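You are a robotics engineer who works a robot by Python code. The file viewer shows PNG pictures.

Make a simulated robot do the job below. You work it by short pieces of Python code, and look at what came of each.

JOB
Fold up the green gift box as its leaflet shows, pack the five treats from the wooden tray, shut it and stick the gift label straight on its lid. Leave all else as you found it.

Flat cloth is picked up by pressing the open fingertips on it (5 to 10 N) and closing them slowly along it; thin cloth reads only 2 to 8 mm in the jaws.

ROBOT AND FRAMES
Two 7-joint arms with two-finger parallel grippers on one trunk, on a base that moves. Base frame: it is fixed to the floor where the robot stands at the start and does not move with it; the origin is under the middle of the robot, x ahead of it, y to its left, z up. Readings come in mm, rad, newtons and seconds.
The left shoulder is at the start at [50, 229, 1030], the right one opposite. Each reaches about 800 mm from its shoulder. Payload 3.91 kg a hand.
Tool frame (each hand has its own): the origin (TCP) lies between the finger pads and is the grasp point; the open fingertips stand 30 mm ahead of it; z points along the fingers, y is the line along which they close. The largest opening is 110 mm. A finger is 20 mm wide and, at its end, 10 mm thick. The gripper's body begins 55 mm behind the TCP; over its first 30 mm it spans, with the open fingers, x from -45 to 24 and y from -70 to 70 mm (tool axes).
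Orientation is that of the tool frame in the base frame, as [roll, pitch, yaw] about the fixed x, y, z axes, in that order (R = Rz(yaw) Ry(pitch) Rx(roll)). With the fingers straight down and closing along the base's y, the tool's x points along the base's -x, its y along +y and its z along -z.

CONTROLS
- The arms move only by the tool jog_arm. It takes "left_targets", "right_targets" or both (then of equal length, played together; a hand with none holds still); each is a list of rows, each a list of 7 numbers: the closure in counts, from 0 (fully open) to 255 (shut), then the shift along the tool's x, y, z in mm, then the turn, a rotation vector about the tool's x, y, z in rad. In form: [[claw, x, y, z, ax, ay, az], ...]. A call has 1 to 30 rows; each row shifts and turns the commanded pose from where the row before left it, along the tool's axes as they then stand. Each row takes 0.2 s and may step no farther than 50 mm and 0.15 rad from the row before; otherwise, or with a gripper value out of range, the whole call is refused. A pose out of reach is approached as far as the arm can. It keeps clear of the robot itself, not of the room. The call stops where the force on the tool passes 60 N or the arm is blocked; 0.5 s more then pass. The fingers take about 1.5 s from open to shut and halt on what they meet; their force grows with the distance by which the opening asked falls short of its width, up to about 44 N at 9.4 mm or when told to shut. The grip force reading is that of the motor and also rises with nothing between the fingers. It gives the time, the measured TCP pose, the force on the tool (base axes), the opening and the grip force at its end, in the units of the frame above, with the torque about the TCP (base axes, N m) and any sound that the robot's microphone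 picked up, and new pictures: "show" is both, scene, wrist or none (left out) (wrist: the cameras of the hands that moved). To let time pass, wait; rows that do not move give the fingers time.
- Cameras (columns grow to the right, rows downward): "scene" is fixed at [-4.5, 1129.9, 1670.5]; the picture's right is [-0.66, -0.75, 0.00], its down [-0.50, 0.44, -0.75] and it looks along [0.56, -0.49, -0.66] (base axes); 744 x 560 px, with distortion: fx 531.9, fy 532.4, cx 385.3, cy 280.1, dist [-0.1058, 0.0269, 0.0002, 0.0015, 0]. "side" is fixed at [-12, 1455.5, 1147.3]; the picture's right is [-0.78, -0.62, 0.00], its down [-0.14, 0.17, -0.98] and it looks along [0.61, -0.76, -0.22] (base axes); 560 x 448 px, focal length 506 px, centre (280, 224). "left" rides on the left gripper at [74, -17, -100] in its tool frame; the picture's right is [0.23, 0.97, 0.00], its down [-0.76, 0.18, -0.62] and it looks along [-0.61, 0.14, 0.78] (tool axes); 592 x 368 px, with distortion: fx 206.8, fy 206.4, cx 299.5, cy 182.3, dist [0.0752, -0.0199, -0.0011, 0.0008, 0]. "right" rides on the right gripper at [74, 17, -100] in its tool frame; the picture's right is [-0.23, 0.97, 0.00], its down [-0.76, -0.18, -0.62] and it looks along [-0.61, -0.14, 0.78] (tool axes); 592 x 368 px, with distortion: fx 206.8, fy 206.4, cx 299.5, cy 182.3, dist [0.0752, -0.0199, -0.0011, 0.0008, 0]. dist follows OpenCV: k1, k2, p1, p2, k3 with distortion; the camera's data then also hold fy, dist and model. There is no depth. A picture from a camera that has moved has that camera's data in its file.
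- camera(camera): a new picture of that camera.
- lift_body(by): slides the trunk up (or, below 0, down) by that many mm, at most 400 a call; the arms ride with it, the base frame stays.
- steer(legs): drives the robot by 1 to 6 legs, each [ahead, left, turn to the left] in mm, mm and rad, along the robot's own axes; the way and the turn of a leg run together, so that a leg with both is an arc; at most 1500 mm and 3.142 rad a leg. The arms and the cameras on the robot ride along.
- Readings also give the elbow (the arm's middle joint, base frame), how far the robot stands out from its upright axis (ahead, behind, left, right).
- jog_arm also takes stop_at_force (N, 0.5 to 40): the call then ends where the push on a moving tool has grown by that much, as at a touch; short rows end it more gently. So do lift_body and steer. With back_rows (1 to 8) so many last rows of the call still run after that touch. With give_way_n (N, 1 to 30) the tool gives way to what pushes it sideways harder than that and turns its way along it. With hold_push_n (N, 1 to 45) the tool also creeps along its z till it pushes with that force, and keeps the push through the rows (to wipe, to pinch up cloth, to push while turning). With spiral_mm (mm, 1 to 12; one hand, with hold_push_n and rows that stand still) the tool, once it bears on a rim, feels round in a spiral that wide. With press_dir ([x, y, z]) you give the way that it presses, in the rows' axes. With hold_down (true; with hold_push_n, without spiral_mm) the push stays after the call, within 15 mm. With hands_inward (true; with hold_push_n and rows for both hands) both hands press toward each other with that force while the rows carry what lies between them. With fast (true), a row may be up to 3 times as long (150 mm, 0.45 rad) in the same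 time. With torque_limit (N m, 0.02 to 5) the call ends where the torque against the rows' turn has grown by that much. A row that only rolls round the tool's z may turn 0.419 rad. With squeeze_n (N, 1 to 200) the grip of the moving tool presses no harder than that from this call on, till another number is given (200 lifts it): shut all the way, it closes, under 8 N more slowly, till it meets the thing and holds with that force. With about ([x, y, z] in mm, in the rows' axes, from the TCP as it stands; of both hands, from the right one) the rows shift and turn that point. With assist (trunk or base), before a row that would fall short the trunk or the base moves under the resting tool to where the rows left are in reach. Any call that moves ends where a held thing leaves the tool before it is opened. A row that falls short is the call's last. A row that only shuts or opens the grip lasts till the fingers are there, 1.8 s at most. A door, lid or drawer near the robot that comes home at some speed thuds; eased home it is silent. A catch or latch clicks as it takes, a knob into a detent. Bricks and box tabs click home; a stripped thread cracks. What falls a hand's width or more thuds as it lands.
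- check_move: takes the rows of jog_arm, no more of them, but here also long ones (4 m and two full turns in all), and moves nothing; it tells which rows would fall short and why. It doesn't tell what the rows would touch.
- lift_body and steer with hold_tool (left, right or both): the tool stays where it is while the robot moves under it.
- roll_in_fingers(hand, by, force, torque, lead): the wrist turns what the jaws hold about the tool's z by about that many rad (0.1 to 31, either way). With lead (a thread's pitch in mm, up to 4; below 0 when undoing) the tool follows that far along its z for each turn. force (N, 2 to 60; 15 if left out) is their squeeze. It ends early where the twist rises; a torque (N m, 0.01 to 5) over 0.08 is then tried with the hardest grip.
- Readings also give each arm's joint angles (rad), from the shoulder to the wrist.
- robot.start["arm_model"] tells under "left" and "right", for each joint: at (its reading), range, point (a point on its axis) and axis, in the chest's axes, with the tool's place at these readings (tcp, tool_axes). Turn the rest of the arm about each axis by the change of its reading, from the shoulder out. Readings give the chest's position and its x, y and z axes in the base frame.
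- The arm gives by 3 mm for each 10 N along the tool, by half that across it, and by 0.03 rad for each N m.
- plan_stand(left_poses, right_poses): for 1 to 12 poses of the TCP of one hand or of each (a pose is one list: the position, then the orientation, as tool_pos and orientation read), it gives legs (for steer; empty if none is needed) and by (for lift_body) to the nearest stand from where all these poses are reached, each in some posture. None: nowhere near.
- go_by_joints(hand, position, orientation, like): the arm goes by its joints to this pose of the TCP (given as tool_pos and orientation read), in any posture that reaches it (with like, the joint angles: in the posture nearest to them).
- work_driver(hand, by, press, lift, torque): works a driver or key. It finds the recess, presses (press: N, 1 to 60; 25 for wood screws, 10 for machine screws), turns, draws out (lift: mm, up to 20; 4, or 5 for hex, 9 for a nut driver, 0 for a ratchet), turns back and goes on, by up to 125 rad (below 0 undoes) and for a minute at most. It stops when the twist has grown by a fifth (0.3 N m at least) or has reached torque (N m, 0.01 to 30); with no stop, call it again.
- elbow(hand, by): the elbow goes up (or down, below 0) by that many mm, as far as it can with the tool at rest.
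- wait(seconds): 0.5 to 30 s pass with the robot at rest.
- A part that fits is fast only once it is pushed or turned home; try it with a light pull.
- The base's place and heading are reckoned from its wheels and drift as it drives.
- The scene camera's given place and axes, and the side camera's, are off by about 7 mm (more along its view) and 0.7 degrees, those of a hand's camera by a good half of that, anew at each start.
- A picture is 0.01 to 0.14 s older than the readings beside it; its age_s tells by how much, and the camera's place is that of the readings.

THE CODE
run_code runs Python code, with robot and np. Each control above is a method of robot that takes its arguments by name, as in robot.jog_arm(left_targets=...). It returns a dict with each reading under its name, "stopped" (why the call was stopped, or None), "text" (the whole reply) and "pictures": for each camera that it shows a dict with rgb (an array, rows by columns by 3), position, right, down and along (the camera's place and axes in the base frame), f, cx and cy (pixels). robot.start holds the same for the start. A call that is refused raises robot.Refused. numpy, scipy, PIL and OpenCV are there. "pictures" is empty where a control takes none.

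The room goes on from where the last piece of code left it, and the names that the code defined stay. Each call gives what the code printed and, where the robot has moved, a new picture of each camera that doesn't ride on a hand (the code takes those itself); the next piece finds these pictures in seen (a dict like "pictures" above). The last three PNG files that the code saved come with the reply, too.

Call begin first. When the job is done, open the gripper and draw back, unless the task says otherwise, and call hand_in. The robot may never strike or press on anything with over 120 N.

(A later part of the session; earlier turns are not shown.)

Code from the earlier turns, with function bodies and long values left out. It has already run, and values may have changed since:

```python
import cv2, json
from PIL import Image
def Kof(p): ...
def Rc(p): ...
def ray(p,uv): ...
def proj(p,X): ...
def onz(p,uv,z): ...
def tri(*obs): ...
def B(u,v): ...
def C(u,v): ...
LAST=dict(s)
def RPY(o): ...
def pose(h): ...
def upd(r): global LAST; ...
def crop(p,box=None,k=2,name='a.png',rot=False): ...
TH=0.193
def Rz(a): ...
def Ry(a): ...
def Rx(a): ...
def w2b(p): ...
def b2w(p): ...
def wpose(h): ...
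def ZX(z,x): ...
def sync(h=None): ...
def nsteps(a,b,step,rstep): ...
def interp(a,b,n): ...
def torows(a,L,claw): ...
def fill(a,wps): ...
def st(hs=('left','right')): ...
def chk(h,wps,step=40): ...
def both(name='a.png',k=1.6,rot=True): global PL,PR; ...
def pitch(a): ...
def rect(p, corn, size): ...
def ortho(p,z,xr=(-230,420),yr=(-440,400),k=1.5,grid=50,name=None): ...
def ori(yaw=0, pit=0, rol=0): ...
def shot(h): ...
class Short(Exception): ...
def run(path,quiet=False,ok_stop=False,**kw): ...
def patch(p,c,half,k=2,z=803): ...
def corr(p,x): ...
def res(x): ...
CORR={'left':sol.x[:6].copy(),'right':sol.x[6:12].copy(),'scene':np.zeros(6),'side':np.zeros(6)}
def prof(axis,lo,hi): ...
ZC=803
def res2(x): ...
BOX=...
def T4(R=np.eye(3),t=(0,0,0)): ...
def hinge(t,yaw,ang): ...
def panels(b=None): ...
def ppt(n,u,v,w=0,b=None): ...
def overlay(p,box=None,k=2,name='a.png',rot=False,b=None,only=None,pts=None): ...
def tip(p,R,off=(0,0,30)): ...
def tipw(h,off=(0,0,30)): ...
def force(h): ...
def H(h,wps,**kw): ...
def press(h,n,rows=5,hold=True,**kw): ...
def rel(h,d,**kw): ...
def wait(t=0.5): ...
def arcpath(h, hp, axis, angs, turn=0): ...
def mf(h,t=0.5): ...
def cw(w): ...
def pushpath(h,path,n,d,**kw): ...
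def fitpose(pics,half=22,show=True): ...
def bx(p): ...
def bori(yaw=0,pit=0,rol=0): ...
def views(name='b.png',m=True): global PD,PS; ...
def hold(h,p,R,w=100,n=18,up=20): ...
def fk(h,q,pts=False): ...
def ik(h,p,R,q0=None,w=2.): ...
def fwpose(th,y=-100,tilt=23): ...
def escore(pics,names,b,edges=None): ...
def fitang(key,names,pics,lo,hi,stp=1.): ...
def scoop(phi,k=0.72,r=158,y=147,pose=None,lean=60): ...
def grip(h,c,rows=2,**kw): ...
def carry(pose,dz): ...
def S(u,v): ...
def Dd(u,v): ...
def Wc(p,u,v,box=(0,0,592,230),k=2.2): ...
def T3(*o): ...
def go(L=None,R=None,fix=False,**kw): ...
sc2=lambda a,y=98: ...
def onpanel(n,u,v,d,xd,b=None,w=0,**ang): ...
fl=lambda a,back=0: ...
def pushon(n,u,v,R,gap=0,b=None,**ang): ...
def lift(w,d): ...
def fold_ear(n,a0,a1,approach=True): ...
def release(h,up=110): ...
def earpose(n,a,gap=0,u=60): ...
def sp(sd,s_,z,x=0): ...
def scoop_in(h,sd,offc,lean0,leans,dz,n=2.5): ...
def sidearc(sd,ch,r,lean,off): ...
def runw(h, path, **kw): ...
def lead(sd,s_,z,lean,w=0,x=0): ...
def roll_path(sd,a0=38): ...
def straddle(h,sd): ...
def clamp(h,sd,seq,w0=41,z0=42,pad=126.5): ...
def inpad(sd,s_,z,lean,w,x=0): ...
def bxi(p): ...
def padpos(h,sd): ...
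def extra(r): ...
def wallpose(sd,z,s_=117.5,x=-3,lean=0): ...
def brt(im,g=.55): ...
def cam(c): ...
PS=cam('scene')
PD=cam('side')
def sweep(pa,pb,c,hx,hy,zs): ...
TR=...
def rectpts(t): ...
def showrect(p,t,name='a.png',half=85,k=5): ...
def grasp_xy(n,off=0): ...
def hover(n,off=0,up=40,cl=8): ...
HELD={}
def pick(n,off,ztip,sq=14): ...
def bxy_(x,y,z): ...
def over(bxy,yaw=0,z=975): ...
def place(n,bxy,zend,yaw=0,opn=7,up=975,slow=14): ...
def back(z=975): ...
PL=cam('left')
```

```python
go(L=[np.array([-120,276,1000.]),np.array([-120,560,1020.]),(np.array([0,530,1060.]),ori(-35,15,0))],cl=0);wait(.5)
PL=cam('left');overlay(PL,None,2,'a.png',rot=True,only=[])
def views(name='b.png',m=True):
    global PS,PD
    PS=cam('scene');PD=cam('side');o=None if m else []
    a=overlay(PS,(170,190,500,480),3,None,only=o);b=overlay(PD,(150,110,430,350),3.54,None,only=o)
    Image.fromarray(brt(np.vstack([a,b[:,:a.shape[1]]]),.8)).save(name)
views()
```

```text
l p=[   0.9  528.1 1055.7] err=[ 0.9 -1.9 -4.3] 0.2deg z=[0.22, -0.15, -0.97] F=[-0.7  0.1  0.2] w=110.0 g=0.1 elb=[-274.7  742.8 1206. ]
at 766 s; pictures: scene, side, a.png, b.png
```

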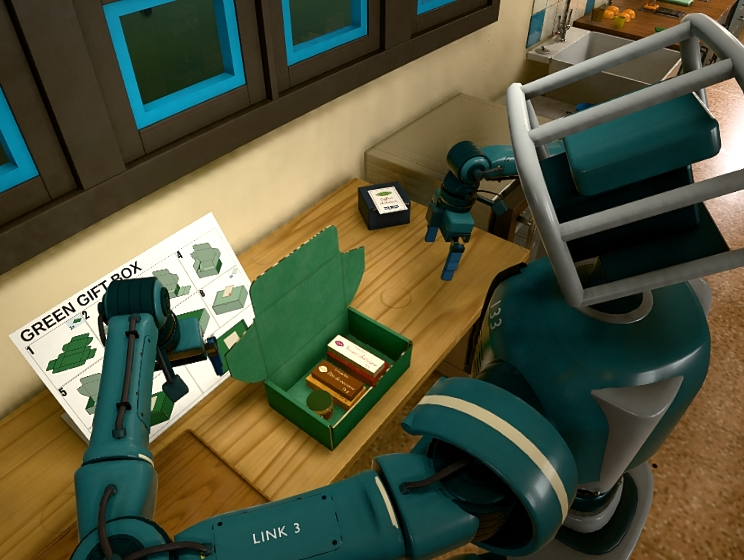

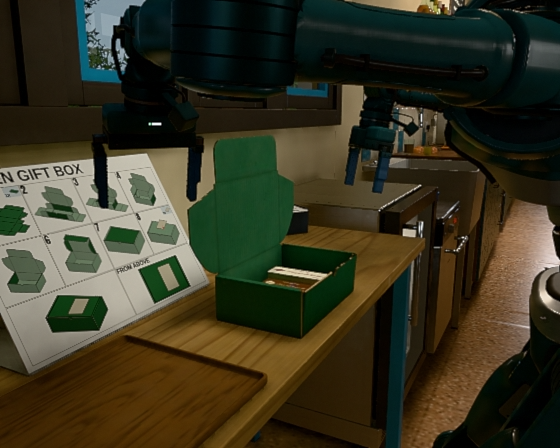

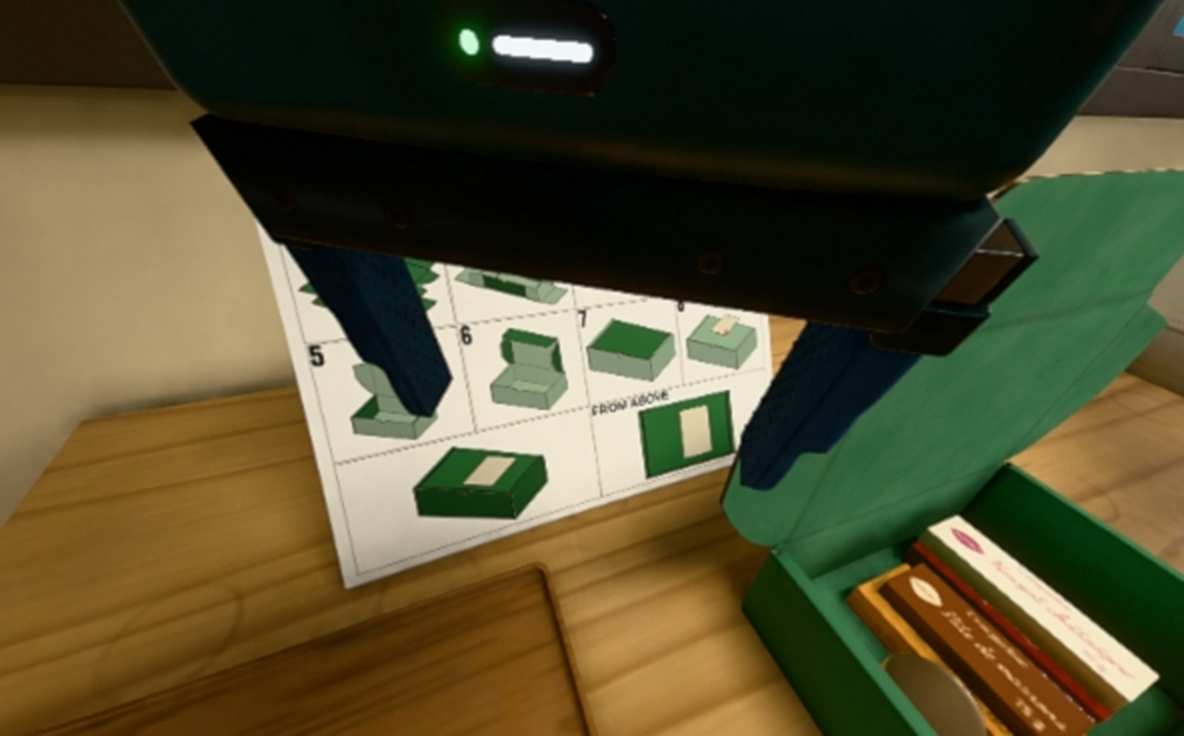

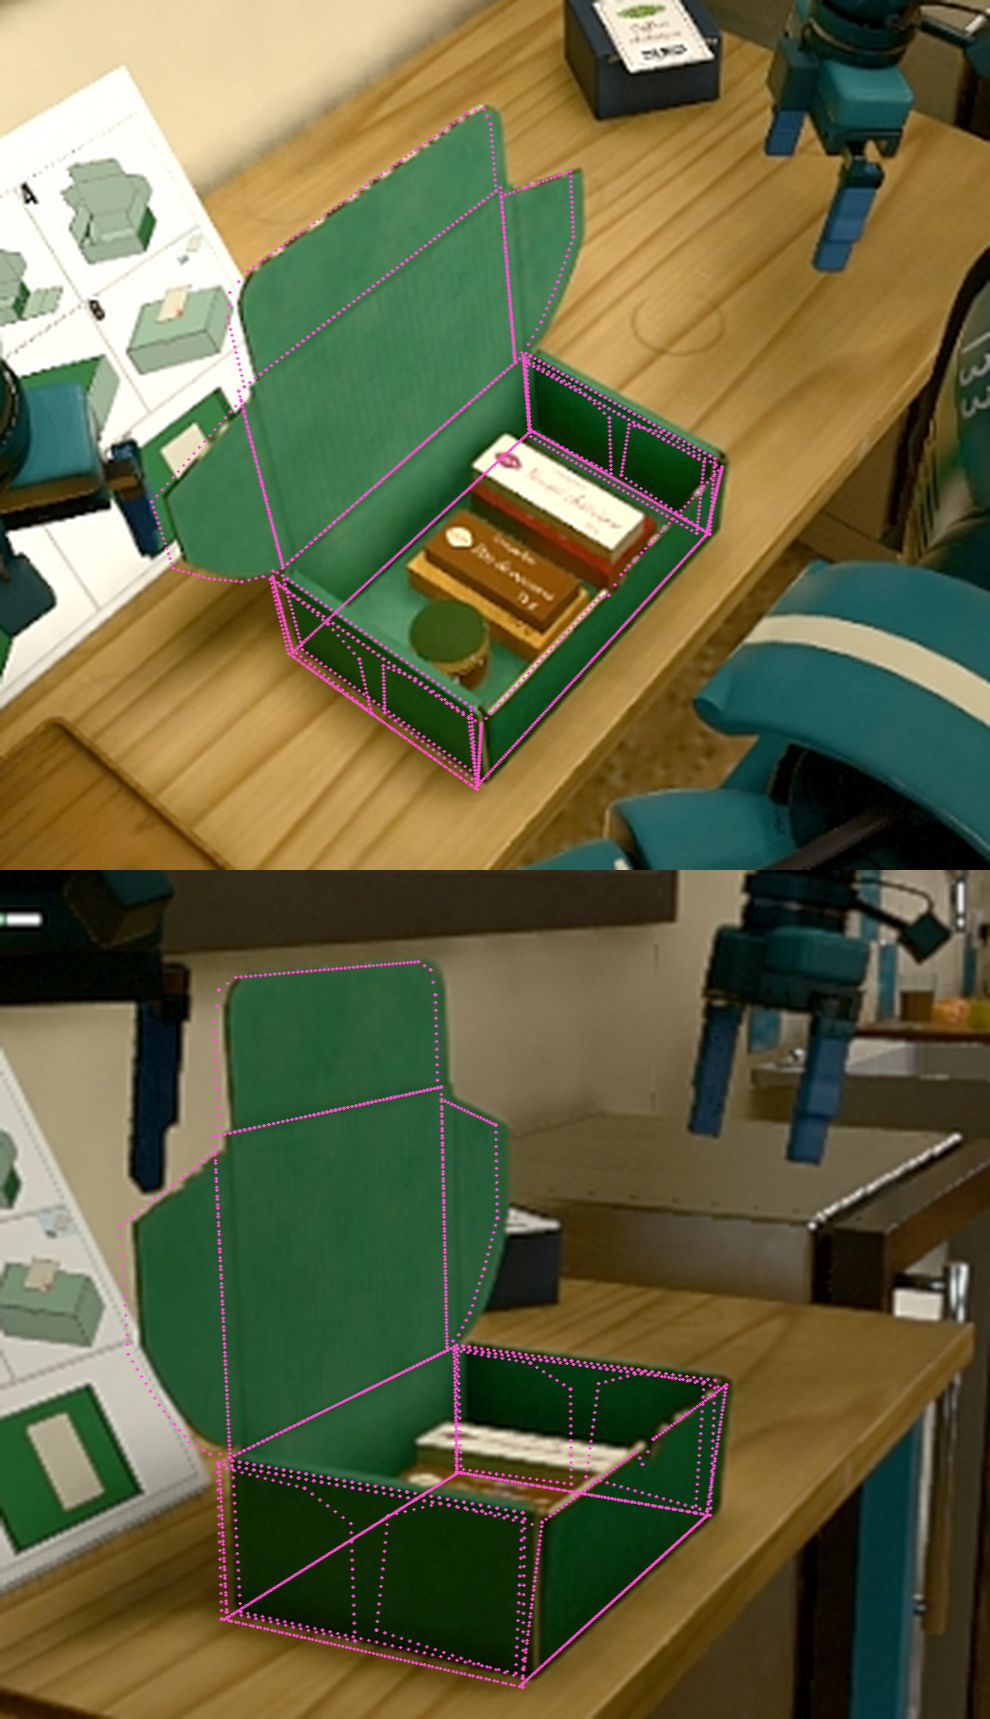

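```python
from scipy.optimize import minimize
SH={'scene':np.zeros(3),'side':np.zeros(3)}
def shifted(p,d):
    q=dict(p);q['position']=np.array(p['position'])+Rz(TH)@np.array(d,float);return q
def cam(c):
    r=robot.camera(camera=c)
    if r['text'].strip()!='taken': print('  cam>>',r['text'])
    upd(r);p=corr(r['pictures'][c],CORR[c])
    return shifted(p,SH[c]) if c in SH else p
nm=['tuck','dL','dR','F','sL','tR']
for c,p in(('scene',PS),('side',PD)):
    escore([p],nm,BOX)
    best=max(((escore([shifted(p,(dx,dy,0))],nm,BOX),dx,dy) for dx in np.arange(-2,9,1.) for dy in np.arange(0,14,1.)))
    print(c,best);SH[c]=np.array([best[1],best[2],0])
go(L=[(np.array([70,400,1000.])+[0,130,40],ori(-35,15,0)),(np.array([85,470,990.]),ori(-40,5,0))],step=20);wait(.5)
PLF=cam('left');overlay(PLF,None,2,'a.png',rot=True,only=[])
```

```text
scene (np.float32(0.43830767), np.float64(3.0), np.float64(8.0))
side (np.float32(0.43766966), np.float64(3.0), np.float64(9.0))
l p=[ 84.7 468.8 990.5] err=[-0.3 -1.2  0.5] 0.5deg z=[0.06, -0.06, -1.0] F=[ 0.2  0.5 -0.1] w=110.0 g=0.1 elb=[-182.1  637.6 1183.3]
at 768 s; pictures: scene, side, a.png
```

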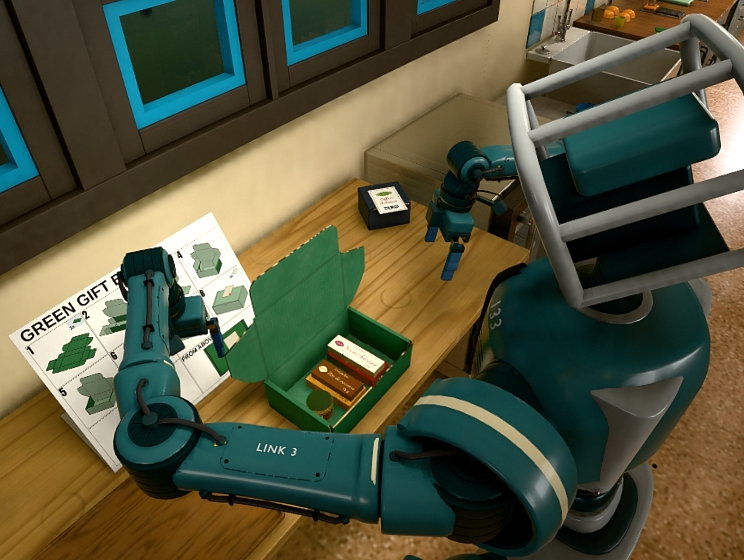

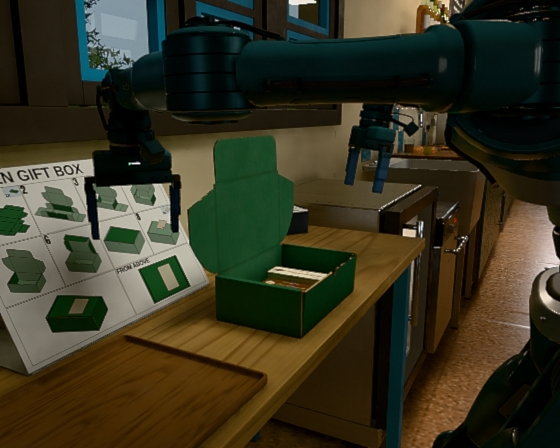

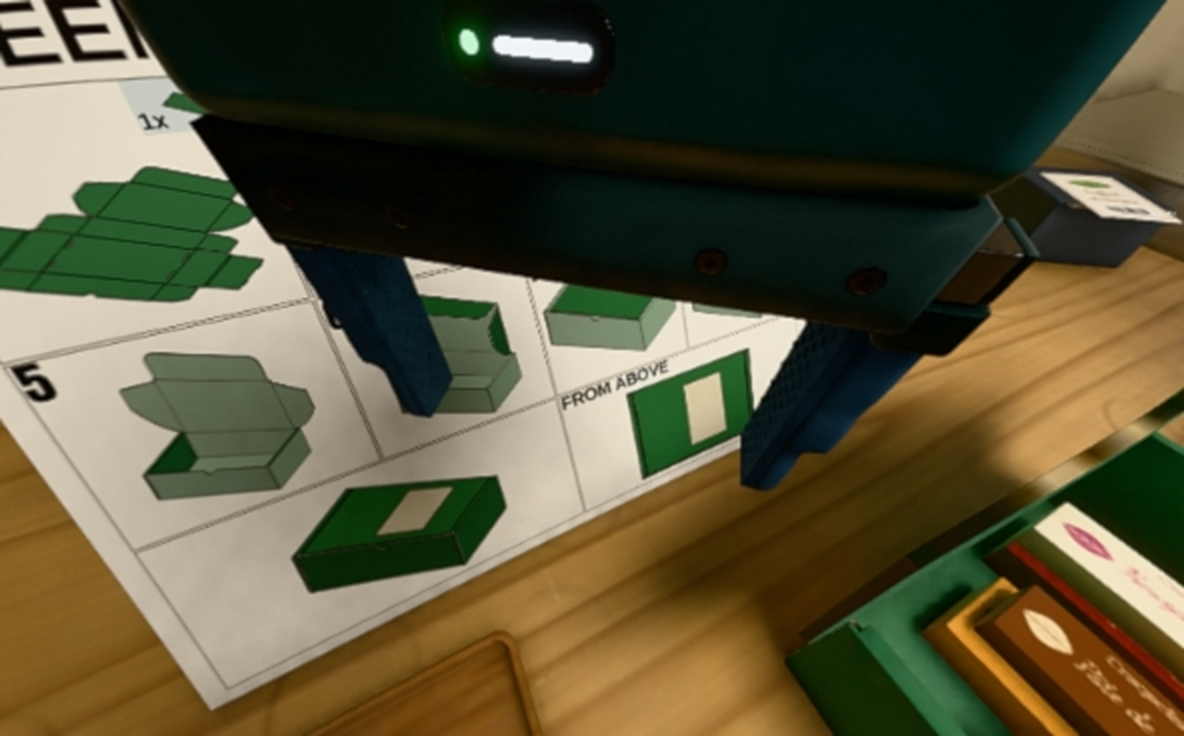

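```python
go(L=[(np.array([70,540,1040.]),ori(-35,10,0)),(np.array([-40,590,1080.]),ori(0,0,0)),np.array([-120,560,1100.])],step=25)
def leafview(p,yr=(225,460),sr=(-5,130),k=6):
    o=np.array([118,0,800.]);e=np.array([147,0,264.]);e/=np.linalg.norm(e)
    ys=np.arange(yr[1],yr[0],-1/k);ss=np.arange(sr[1],sr[0],-1/k);Y,S_=np.meshgrid(ys,ss)
    P=o+S_[...,None]*e+Y[...,None]*np.array([0,1,0]);uv=proj(p,w2b(P.reshape(-1,3))).reshape(len(ss),len(ys),2).astype(np.float32)
    return cv2.remap(p['rgb'],uv[...,0],uv[...,1],cv2.INTER_CUBIC)
Image.fromarray(np.vstack([leafview(PLF),leafview(PL)])).save('a.png')
```

```text
l p=[-119.8  560.4 1100.6] err=[0.2 0.4 0.6] 0.3deg z=[0.0, -0.0, -1.0] F=[ 0.7  0.1 -0.6] w=110.0 g=0.1 elb=[-322.7  765.7 1214.9]
at 771 s; pictures: scene, side, a.png
```

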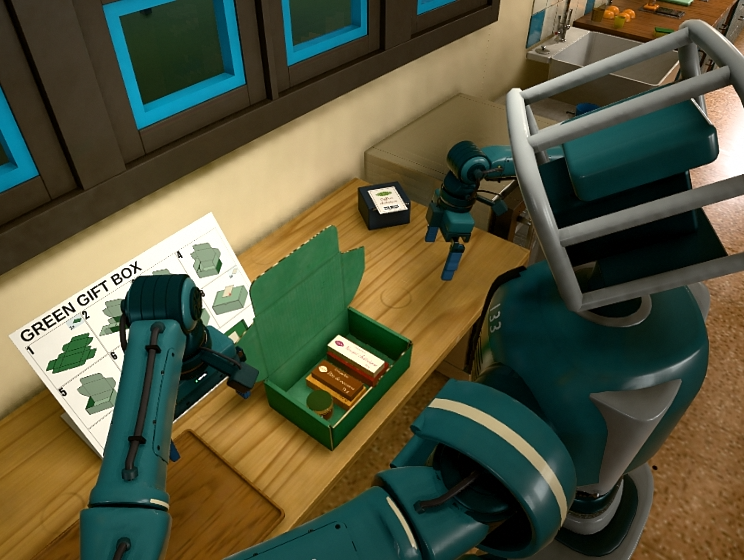

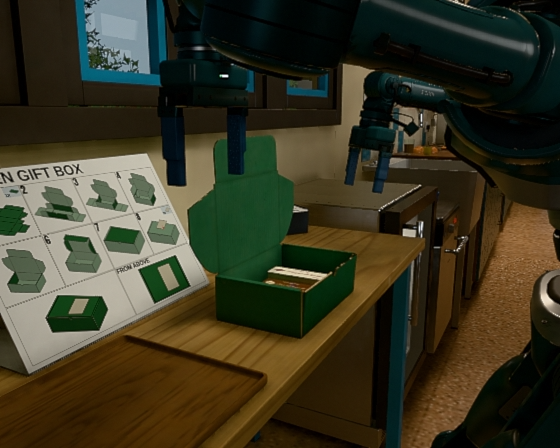

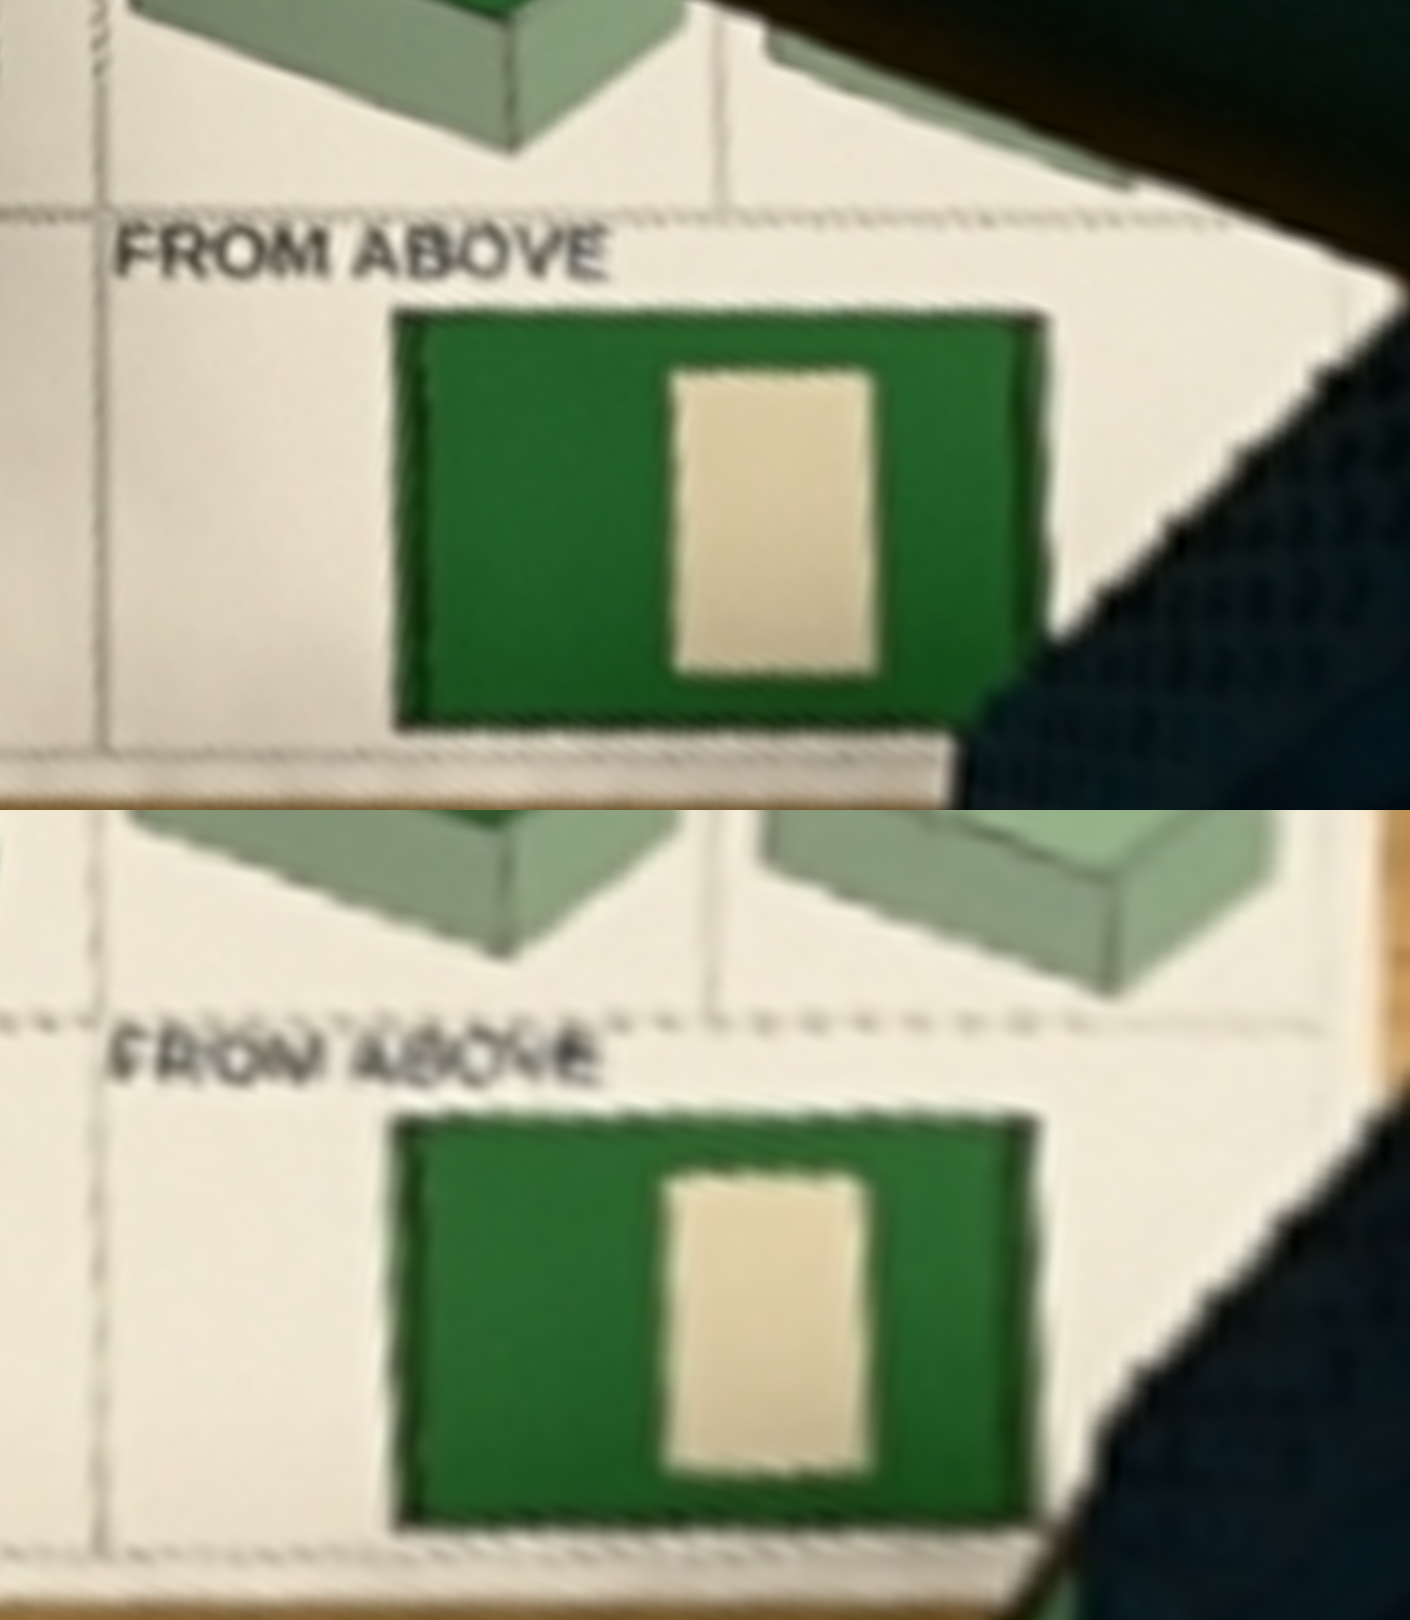

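```python
def holdwall(h,sd,x=-35,zt=48):
    p=bxy_(x,sd*119.5,0);R=bori(0)
    H(h,[(np.array([p[0]-10,p[1],960.]),R),(np.array([p[0],p[1],930.]),R)],fix=True,quiet=True,**{'cl' if h=='left' else 'cr':cw(24)})
    r=H(h,[(np.array([p[0],p[1],ZC+zt+30.]),R)],step=10,stop_at_force=5,quiet=True)
    if r['stopped']: raise Short('touch')
    H(h,[(np.array([p[0],p[1],ZC+zt+30.]),R)],fix=True,quiet=True)
    grip(h,255,4,squeeze_n=25)
holdwall('right',-1)
def tk(a,u=58,v=45,w=0,**k): return onpanel('tuck',u,v,(-1,0,0),(0,1,0),w=w,tuck=a,**k)
go(L=[(np.array([-80,450,1180.]),ori(-45)),tk(0,125)],cl=cw(40),fix=True);wait(.5)
PL=cam('left');views()
fitang('lid',['lid','tuck'],[PL,PS,PD],-6,6,.25)
overlay(PL,None,2,'a.png',rot=True)
chk('left',[tk(0)]+[tk(a) for a in range(10,111,10)])
```

```text
r p=[-116.7  141.7  880.6] err=[-1.7  1.2 -0.4] 0.2deg z=[0.0, -0.0, -1.0] F=[0.1 0.7 0.1] w=9.2 g=26.4 elb=[-219.4 -140.4 1092.3]
l p=[   8.2  301.7 1159.9] err=[ 0.3 -3.3  0.7] 0.6deg z=[-0.03, 0.01, -1.0] F=[ 0.6  0.3 -0.1] w=67.9 g=0.1 elb=[-160.1  539.2 1279. ]
l p=[   8.5  306.5 1160.1] err=[0.7 1.5 0.9] 0.5deg z=[-0.02, -0.0, -1.0] F=[-0.3  0.4  1.2] w=58.7 g=0.0 elb=[-160.   543.4 1278.2]
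lid -1.5 score 0.234 median 0.155
left every row is in reach
at 784 s; pictures: scene, side, b.png, a.png
```

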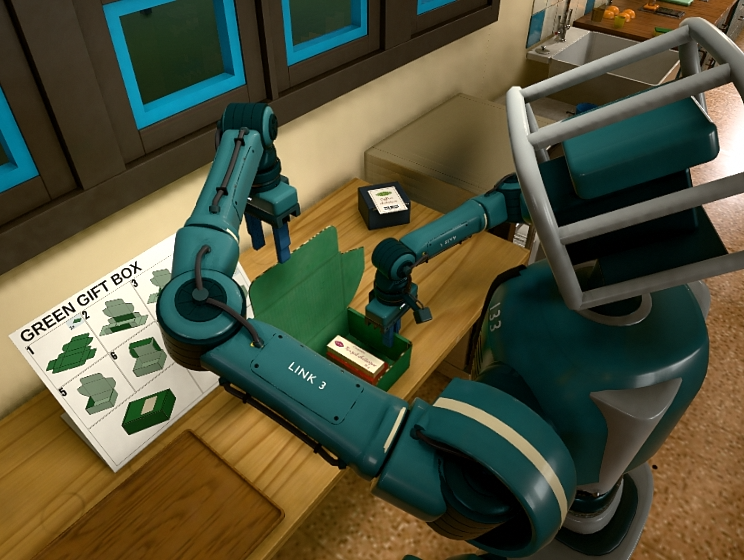

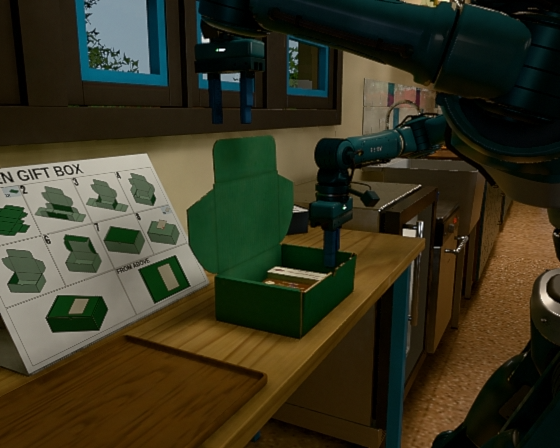

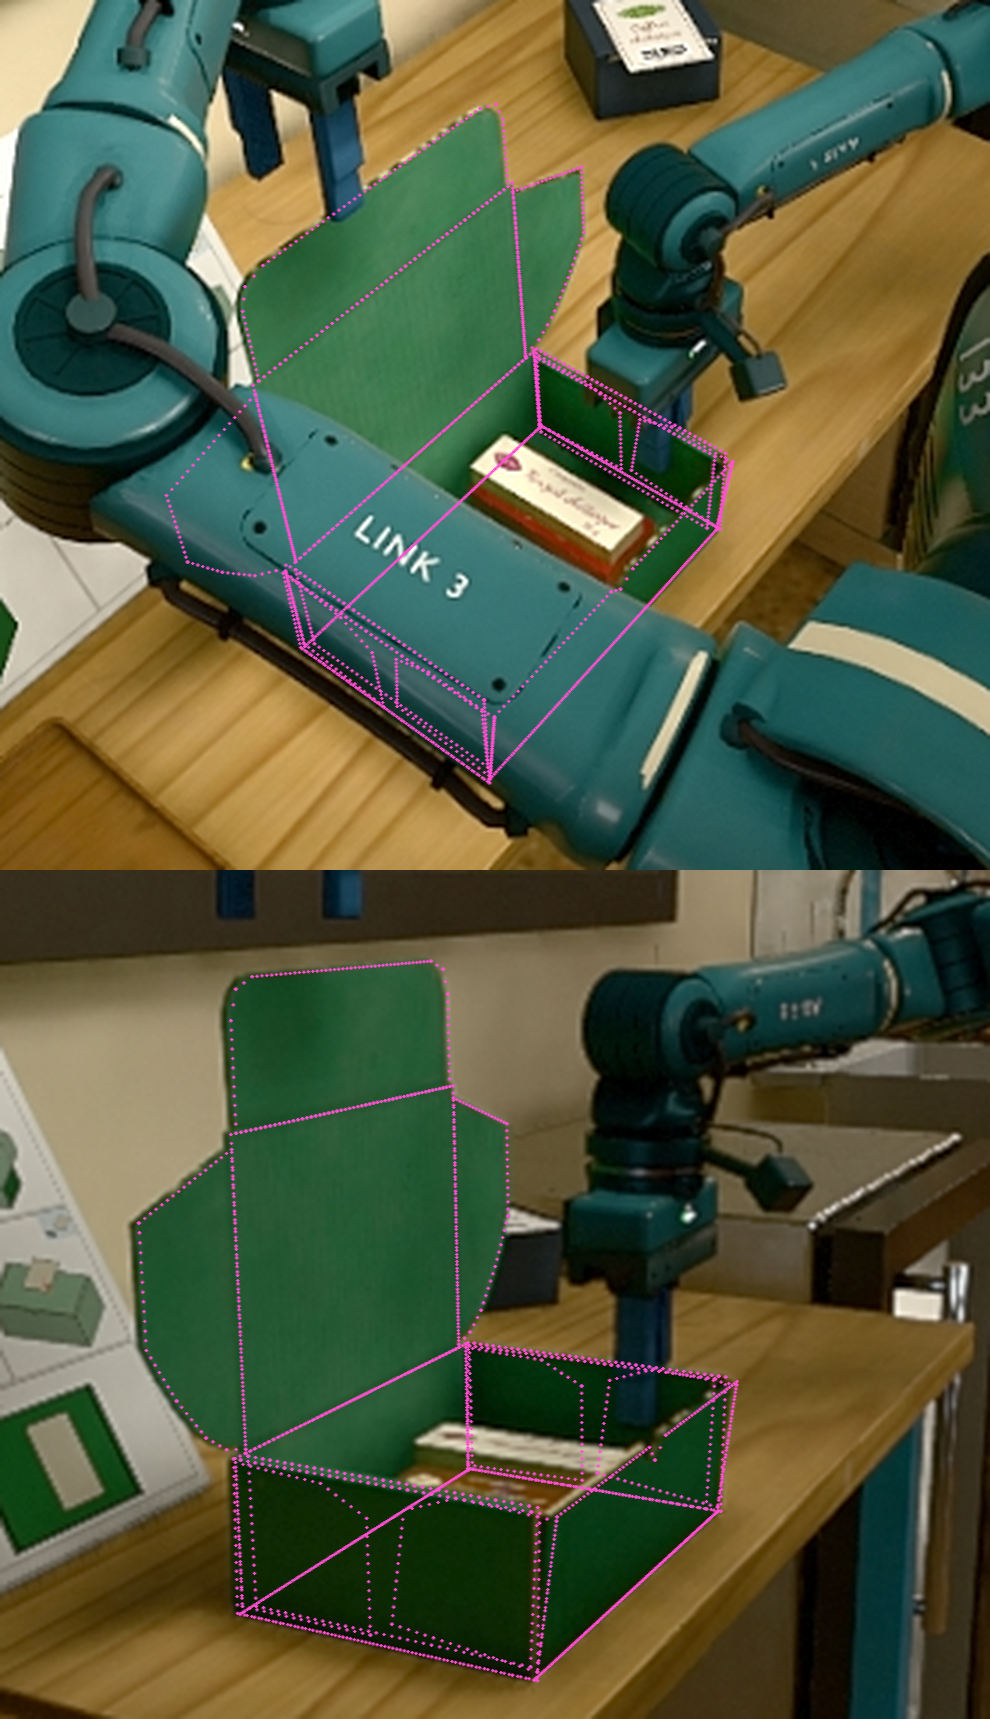

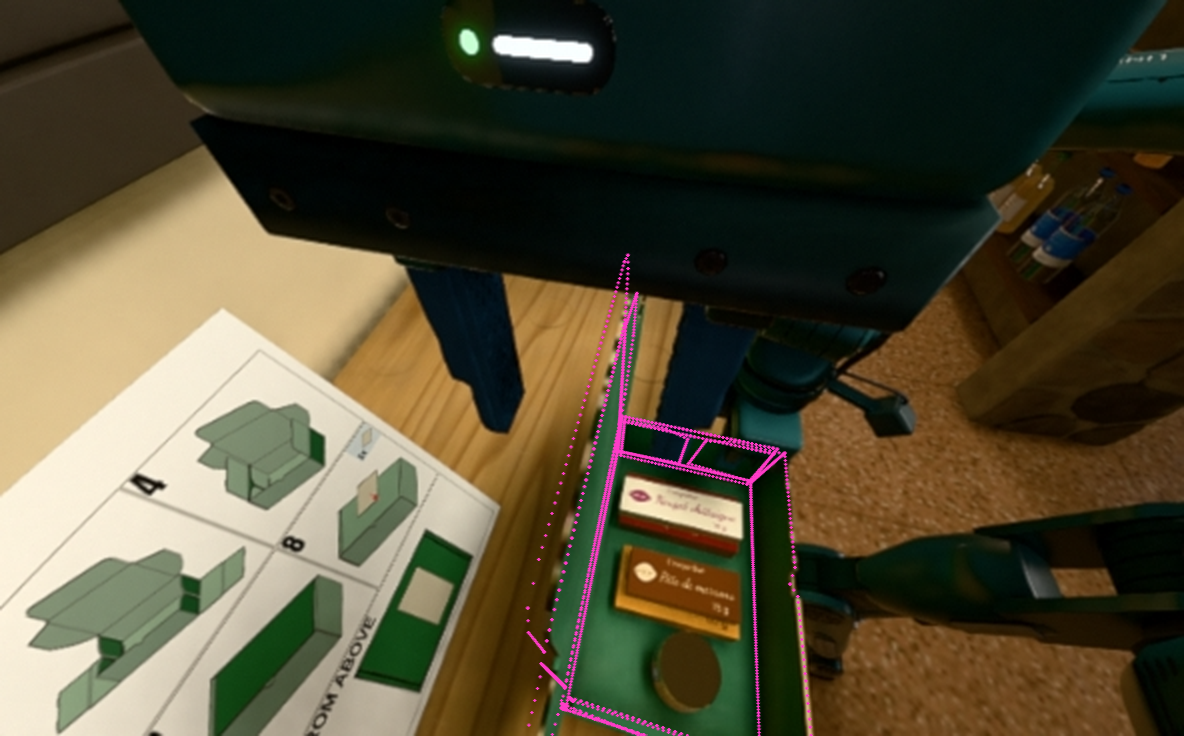

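```python
BOX['lid']=0.
def tk(a,u=58,v=45,w=-1.5,**k): return onpanel('tuck',u,v,(-1,0,0),(0,1,0),w=w,tuck=a,**k)
go(L=[tk(0,90),tk(0)],cl=cw(24),step=15,fix=True)
grip('left',255,5,squeeze_n=18)
for a in (15,30,50):
    A0={15:0,30:15,50:30}[a]
    run({'left':[tk(x) for x in np.arange(A0+2.5,a+.1,2.5)]},quiet=True);print(a,mf('left'),np.array(LAST['left_torque'])@Rz(TH),force('right'))
BOX['tuck']=50;views()
```

```text
l p=[   7.2  306.8 1091.7] err=[-0.4  1.8 -0.5] 0.3deg z=[-0.02, -0.0, -1.0] F=[ 0.  -0.5 -0.2] w=25.8 g=0.0 elb=[-156.3  554.7 1246.5]
l p=[   7.9  305.7 1092.5] err=[0.4 0.7 0.3] 0.3deg z=[-0.02, -0.0, -1.0] F=[-0.2  0.  -0.1] w=25.1 g=0.1 elb=[-152.8  553.3 1246. ]
l p=[   7.9  305.6 1092.6] err=[0.3 0.6 0.4] 0.3deg z=[-0.02, -0.0, -1.0] F=[0.  0.6 0.2] w=2.6 g=19.0 elb=[-152.8  553.3 1246. ]
15 [-1.4  0.   0.4] [-0.1  0.3 -0.1] [0.3 0.  0.1]
30 [-2.  -0.2  0.1] [-0.1  0.4 -0.1] [ 2.  -0.4 -0.2]
50 [-2.   1.1  0.6] [-0.2  0.4 -0.2] [2.2 0.2 0.9]
at 795 s; pictures: scene, side, b.png
```

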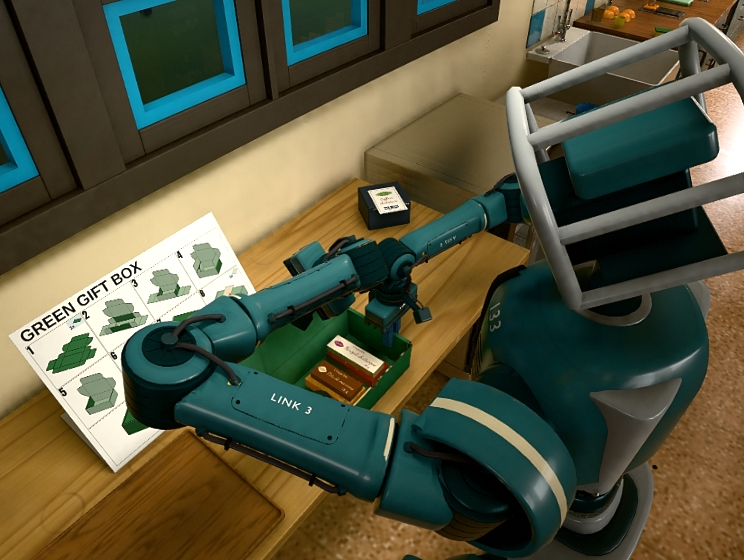

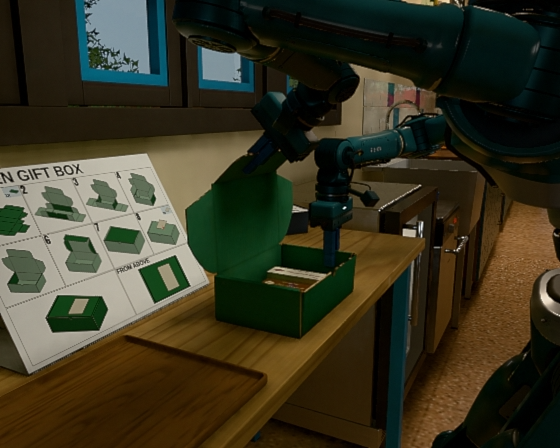

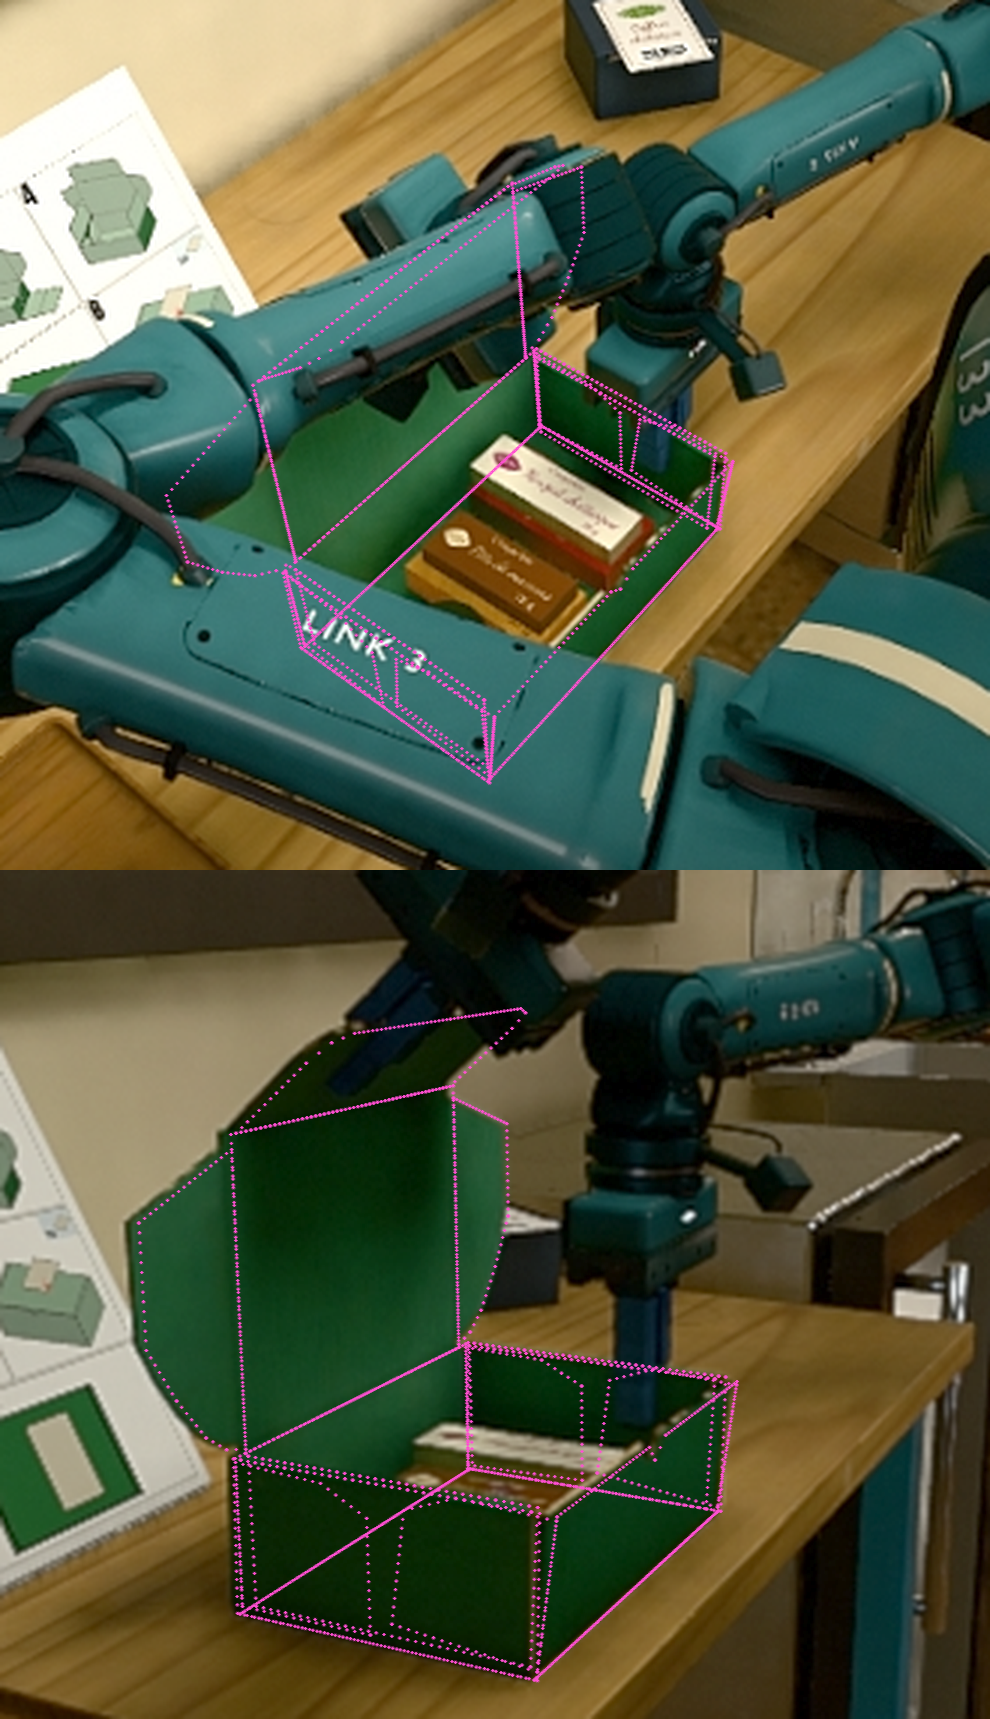

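```python
def tq(h,n=3):
    T=[];F=[]
    for i in range(n):
        r=wait(.5);T.append(r[h+'_torque']);F.append(r[h+'_mean force'])
    return np.mean(F,0)@Rz(TH),np.mean(T,0)@Rz(TH)
def creaseM(h,pt,ax,n=1):
    F,T=tq(h,n);return round(float((T+np.cross((wpose(h)[0]-pt)/1000,F))@ax),3),F
hp_=ppt('tuck',0,0)
cur=50
for a in (75,98,85,75,65):
    run({'left':[tk(x) for x in np.linspace(cur,a,int(abs(a-cur)/2.5)+1)[1:]]},quiet=True);cur=a
    print(a,creaseM('left',hp_,np.array([0,1,0])))
BOX['tuck']=65;views()
```

```text
75 (0.296, array([-1.2,  1.2, -0. ]))
98 (0.358, array([-1.6, -0.2, -0.4]))
85 (0.326, array([-1.3,  0.5,  0.1]))
75 (0.305, array([-0.4, -0.7,  0.2]))
65 (0.225, array([-0.3, -0.6,  0.3]))
at 807 s; pictures: scene, side, b.png
```

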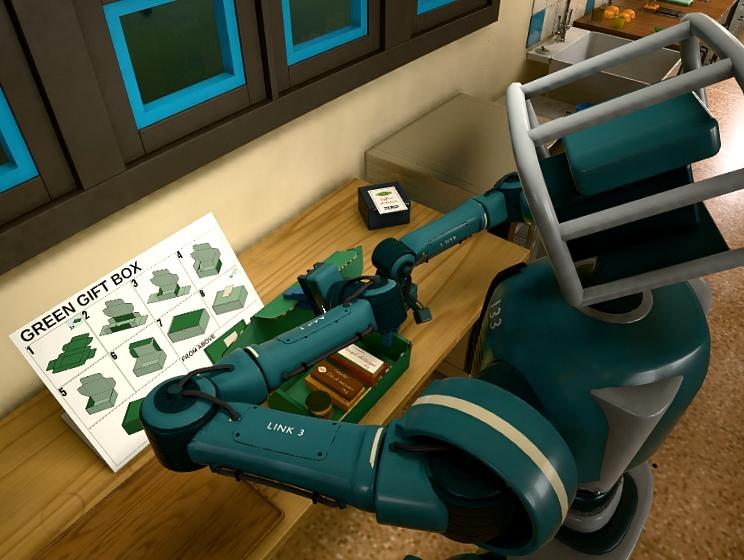

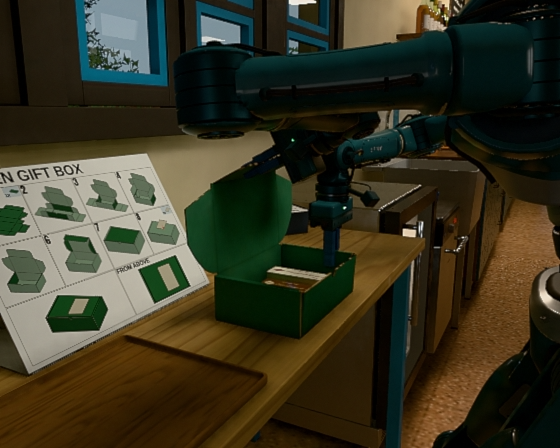

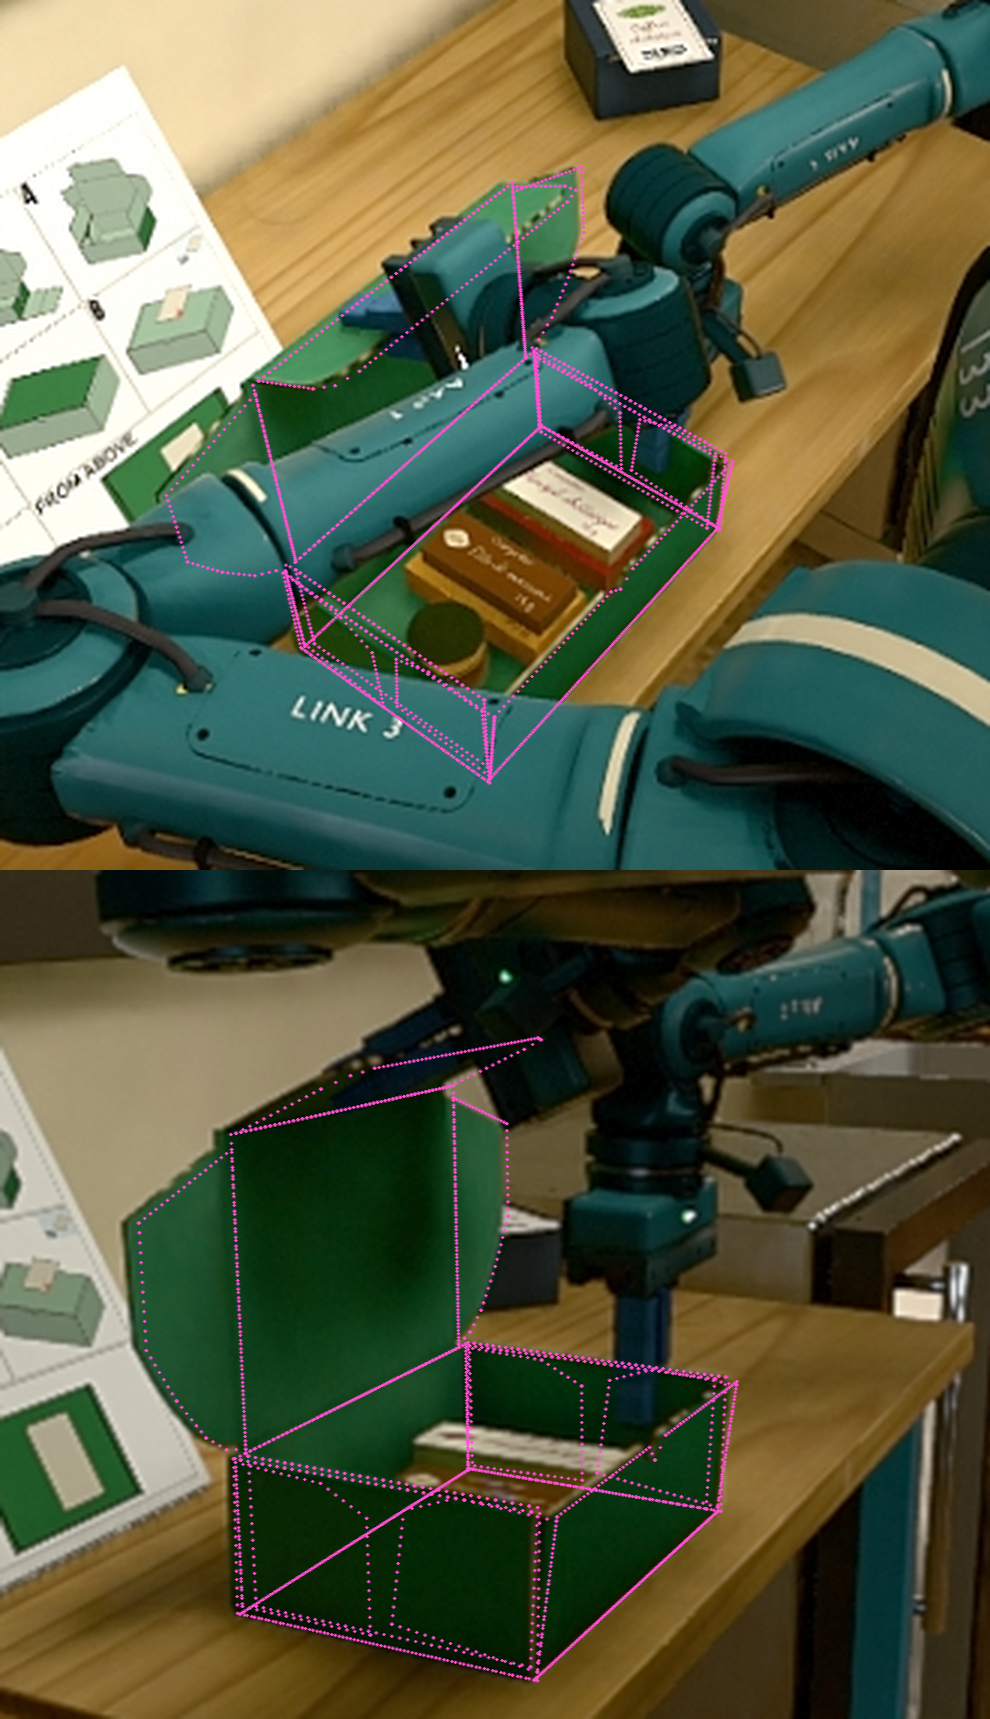

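```python
run({'left':[tk(62.5),tk(60)]},quiet=True)
grip('left',cw(40),4);print(tq('left'))
go(L=[tk(60,120)],step=12);print(tq('left'))
go(L=[(np.array([-170,480,1120.]),ori(-90,0,0)@np.eye(3))],quiet=True) if False else None
PL=cam('left');views()
fitang('tuck',['tuck'],[PL,PS,PD],30,90);views()
overlay(PL,None,2,'a.png',rot=True)
```

```text
l p=[ -42.3  304.8 1066.8] err=[ 1.8 -0.2  1. ] 0.2deg z=[0.85, -0.0, -0.52] F=[-0.6  0.3 -0.2] w=40.5 g=0.2 elb=[-166.   604.6 1173.2]
(array([-0. ,  0. , -0.1]), array([ 0., -0.,  0.]))
l p=[ -96.3  306.5 1097.2] err=[ 0.6  1.5 -1. ] 0.4deg z=[0.86, 0.0, -0.52] F=[-0.4 -0.4  0.6] w=40.5 g=0.0 elb=[-159.7  590.1 1195.4]
(array([ 0.1, -0.2, -0.1]), array([ 0., -0., -0.]))
tuck 58.0 score 0.339 median 0.178
at 814 s; pictures: scene, side, b.png, a.png
```

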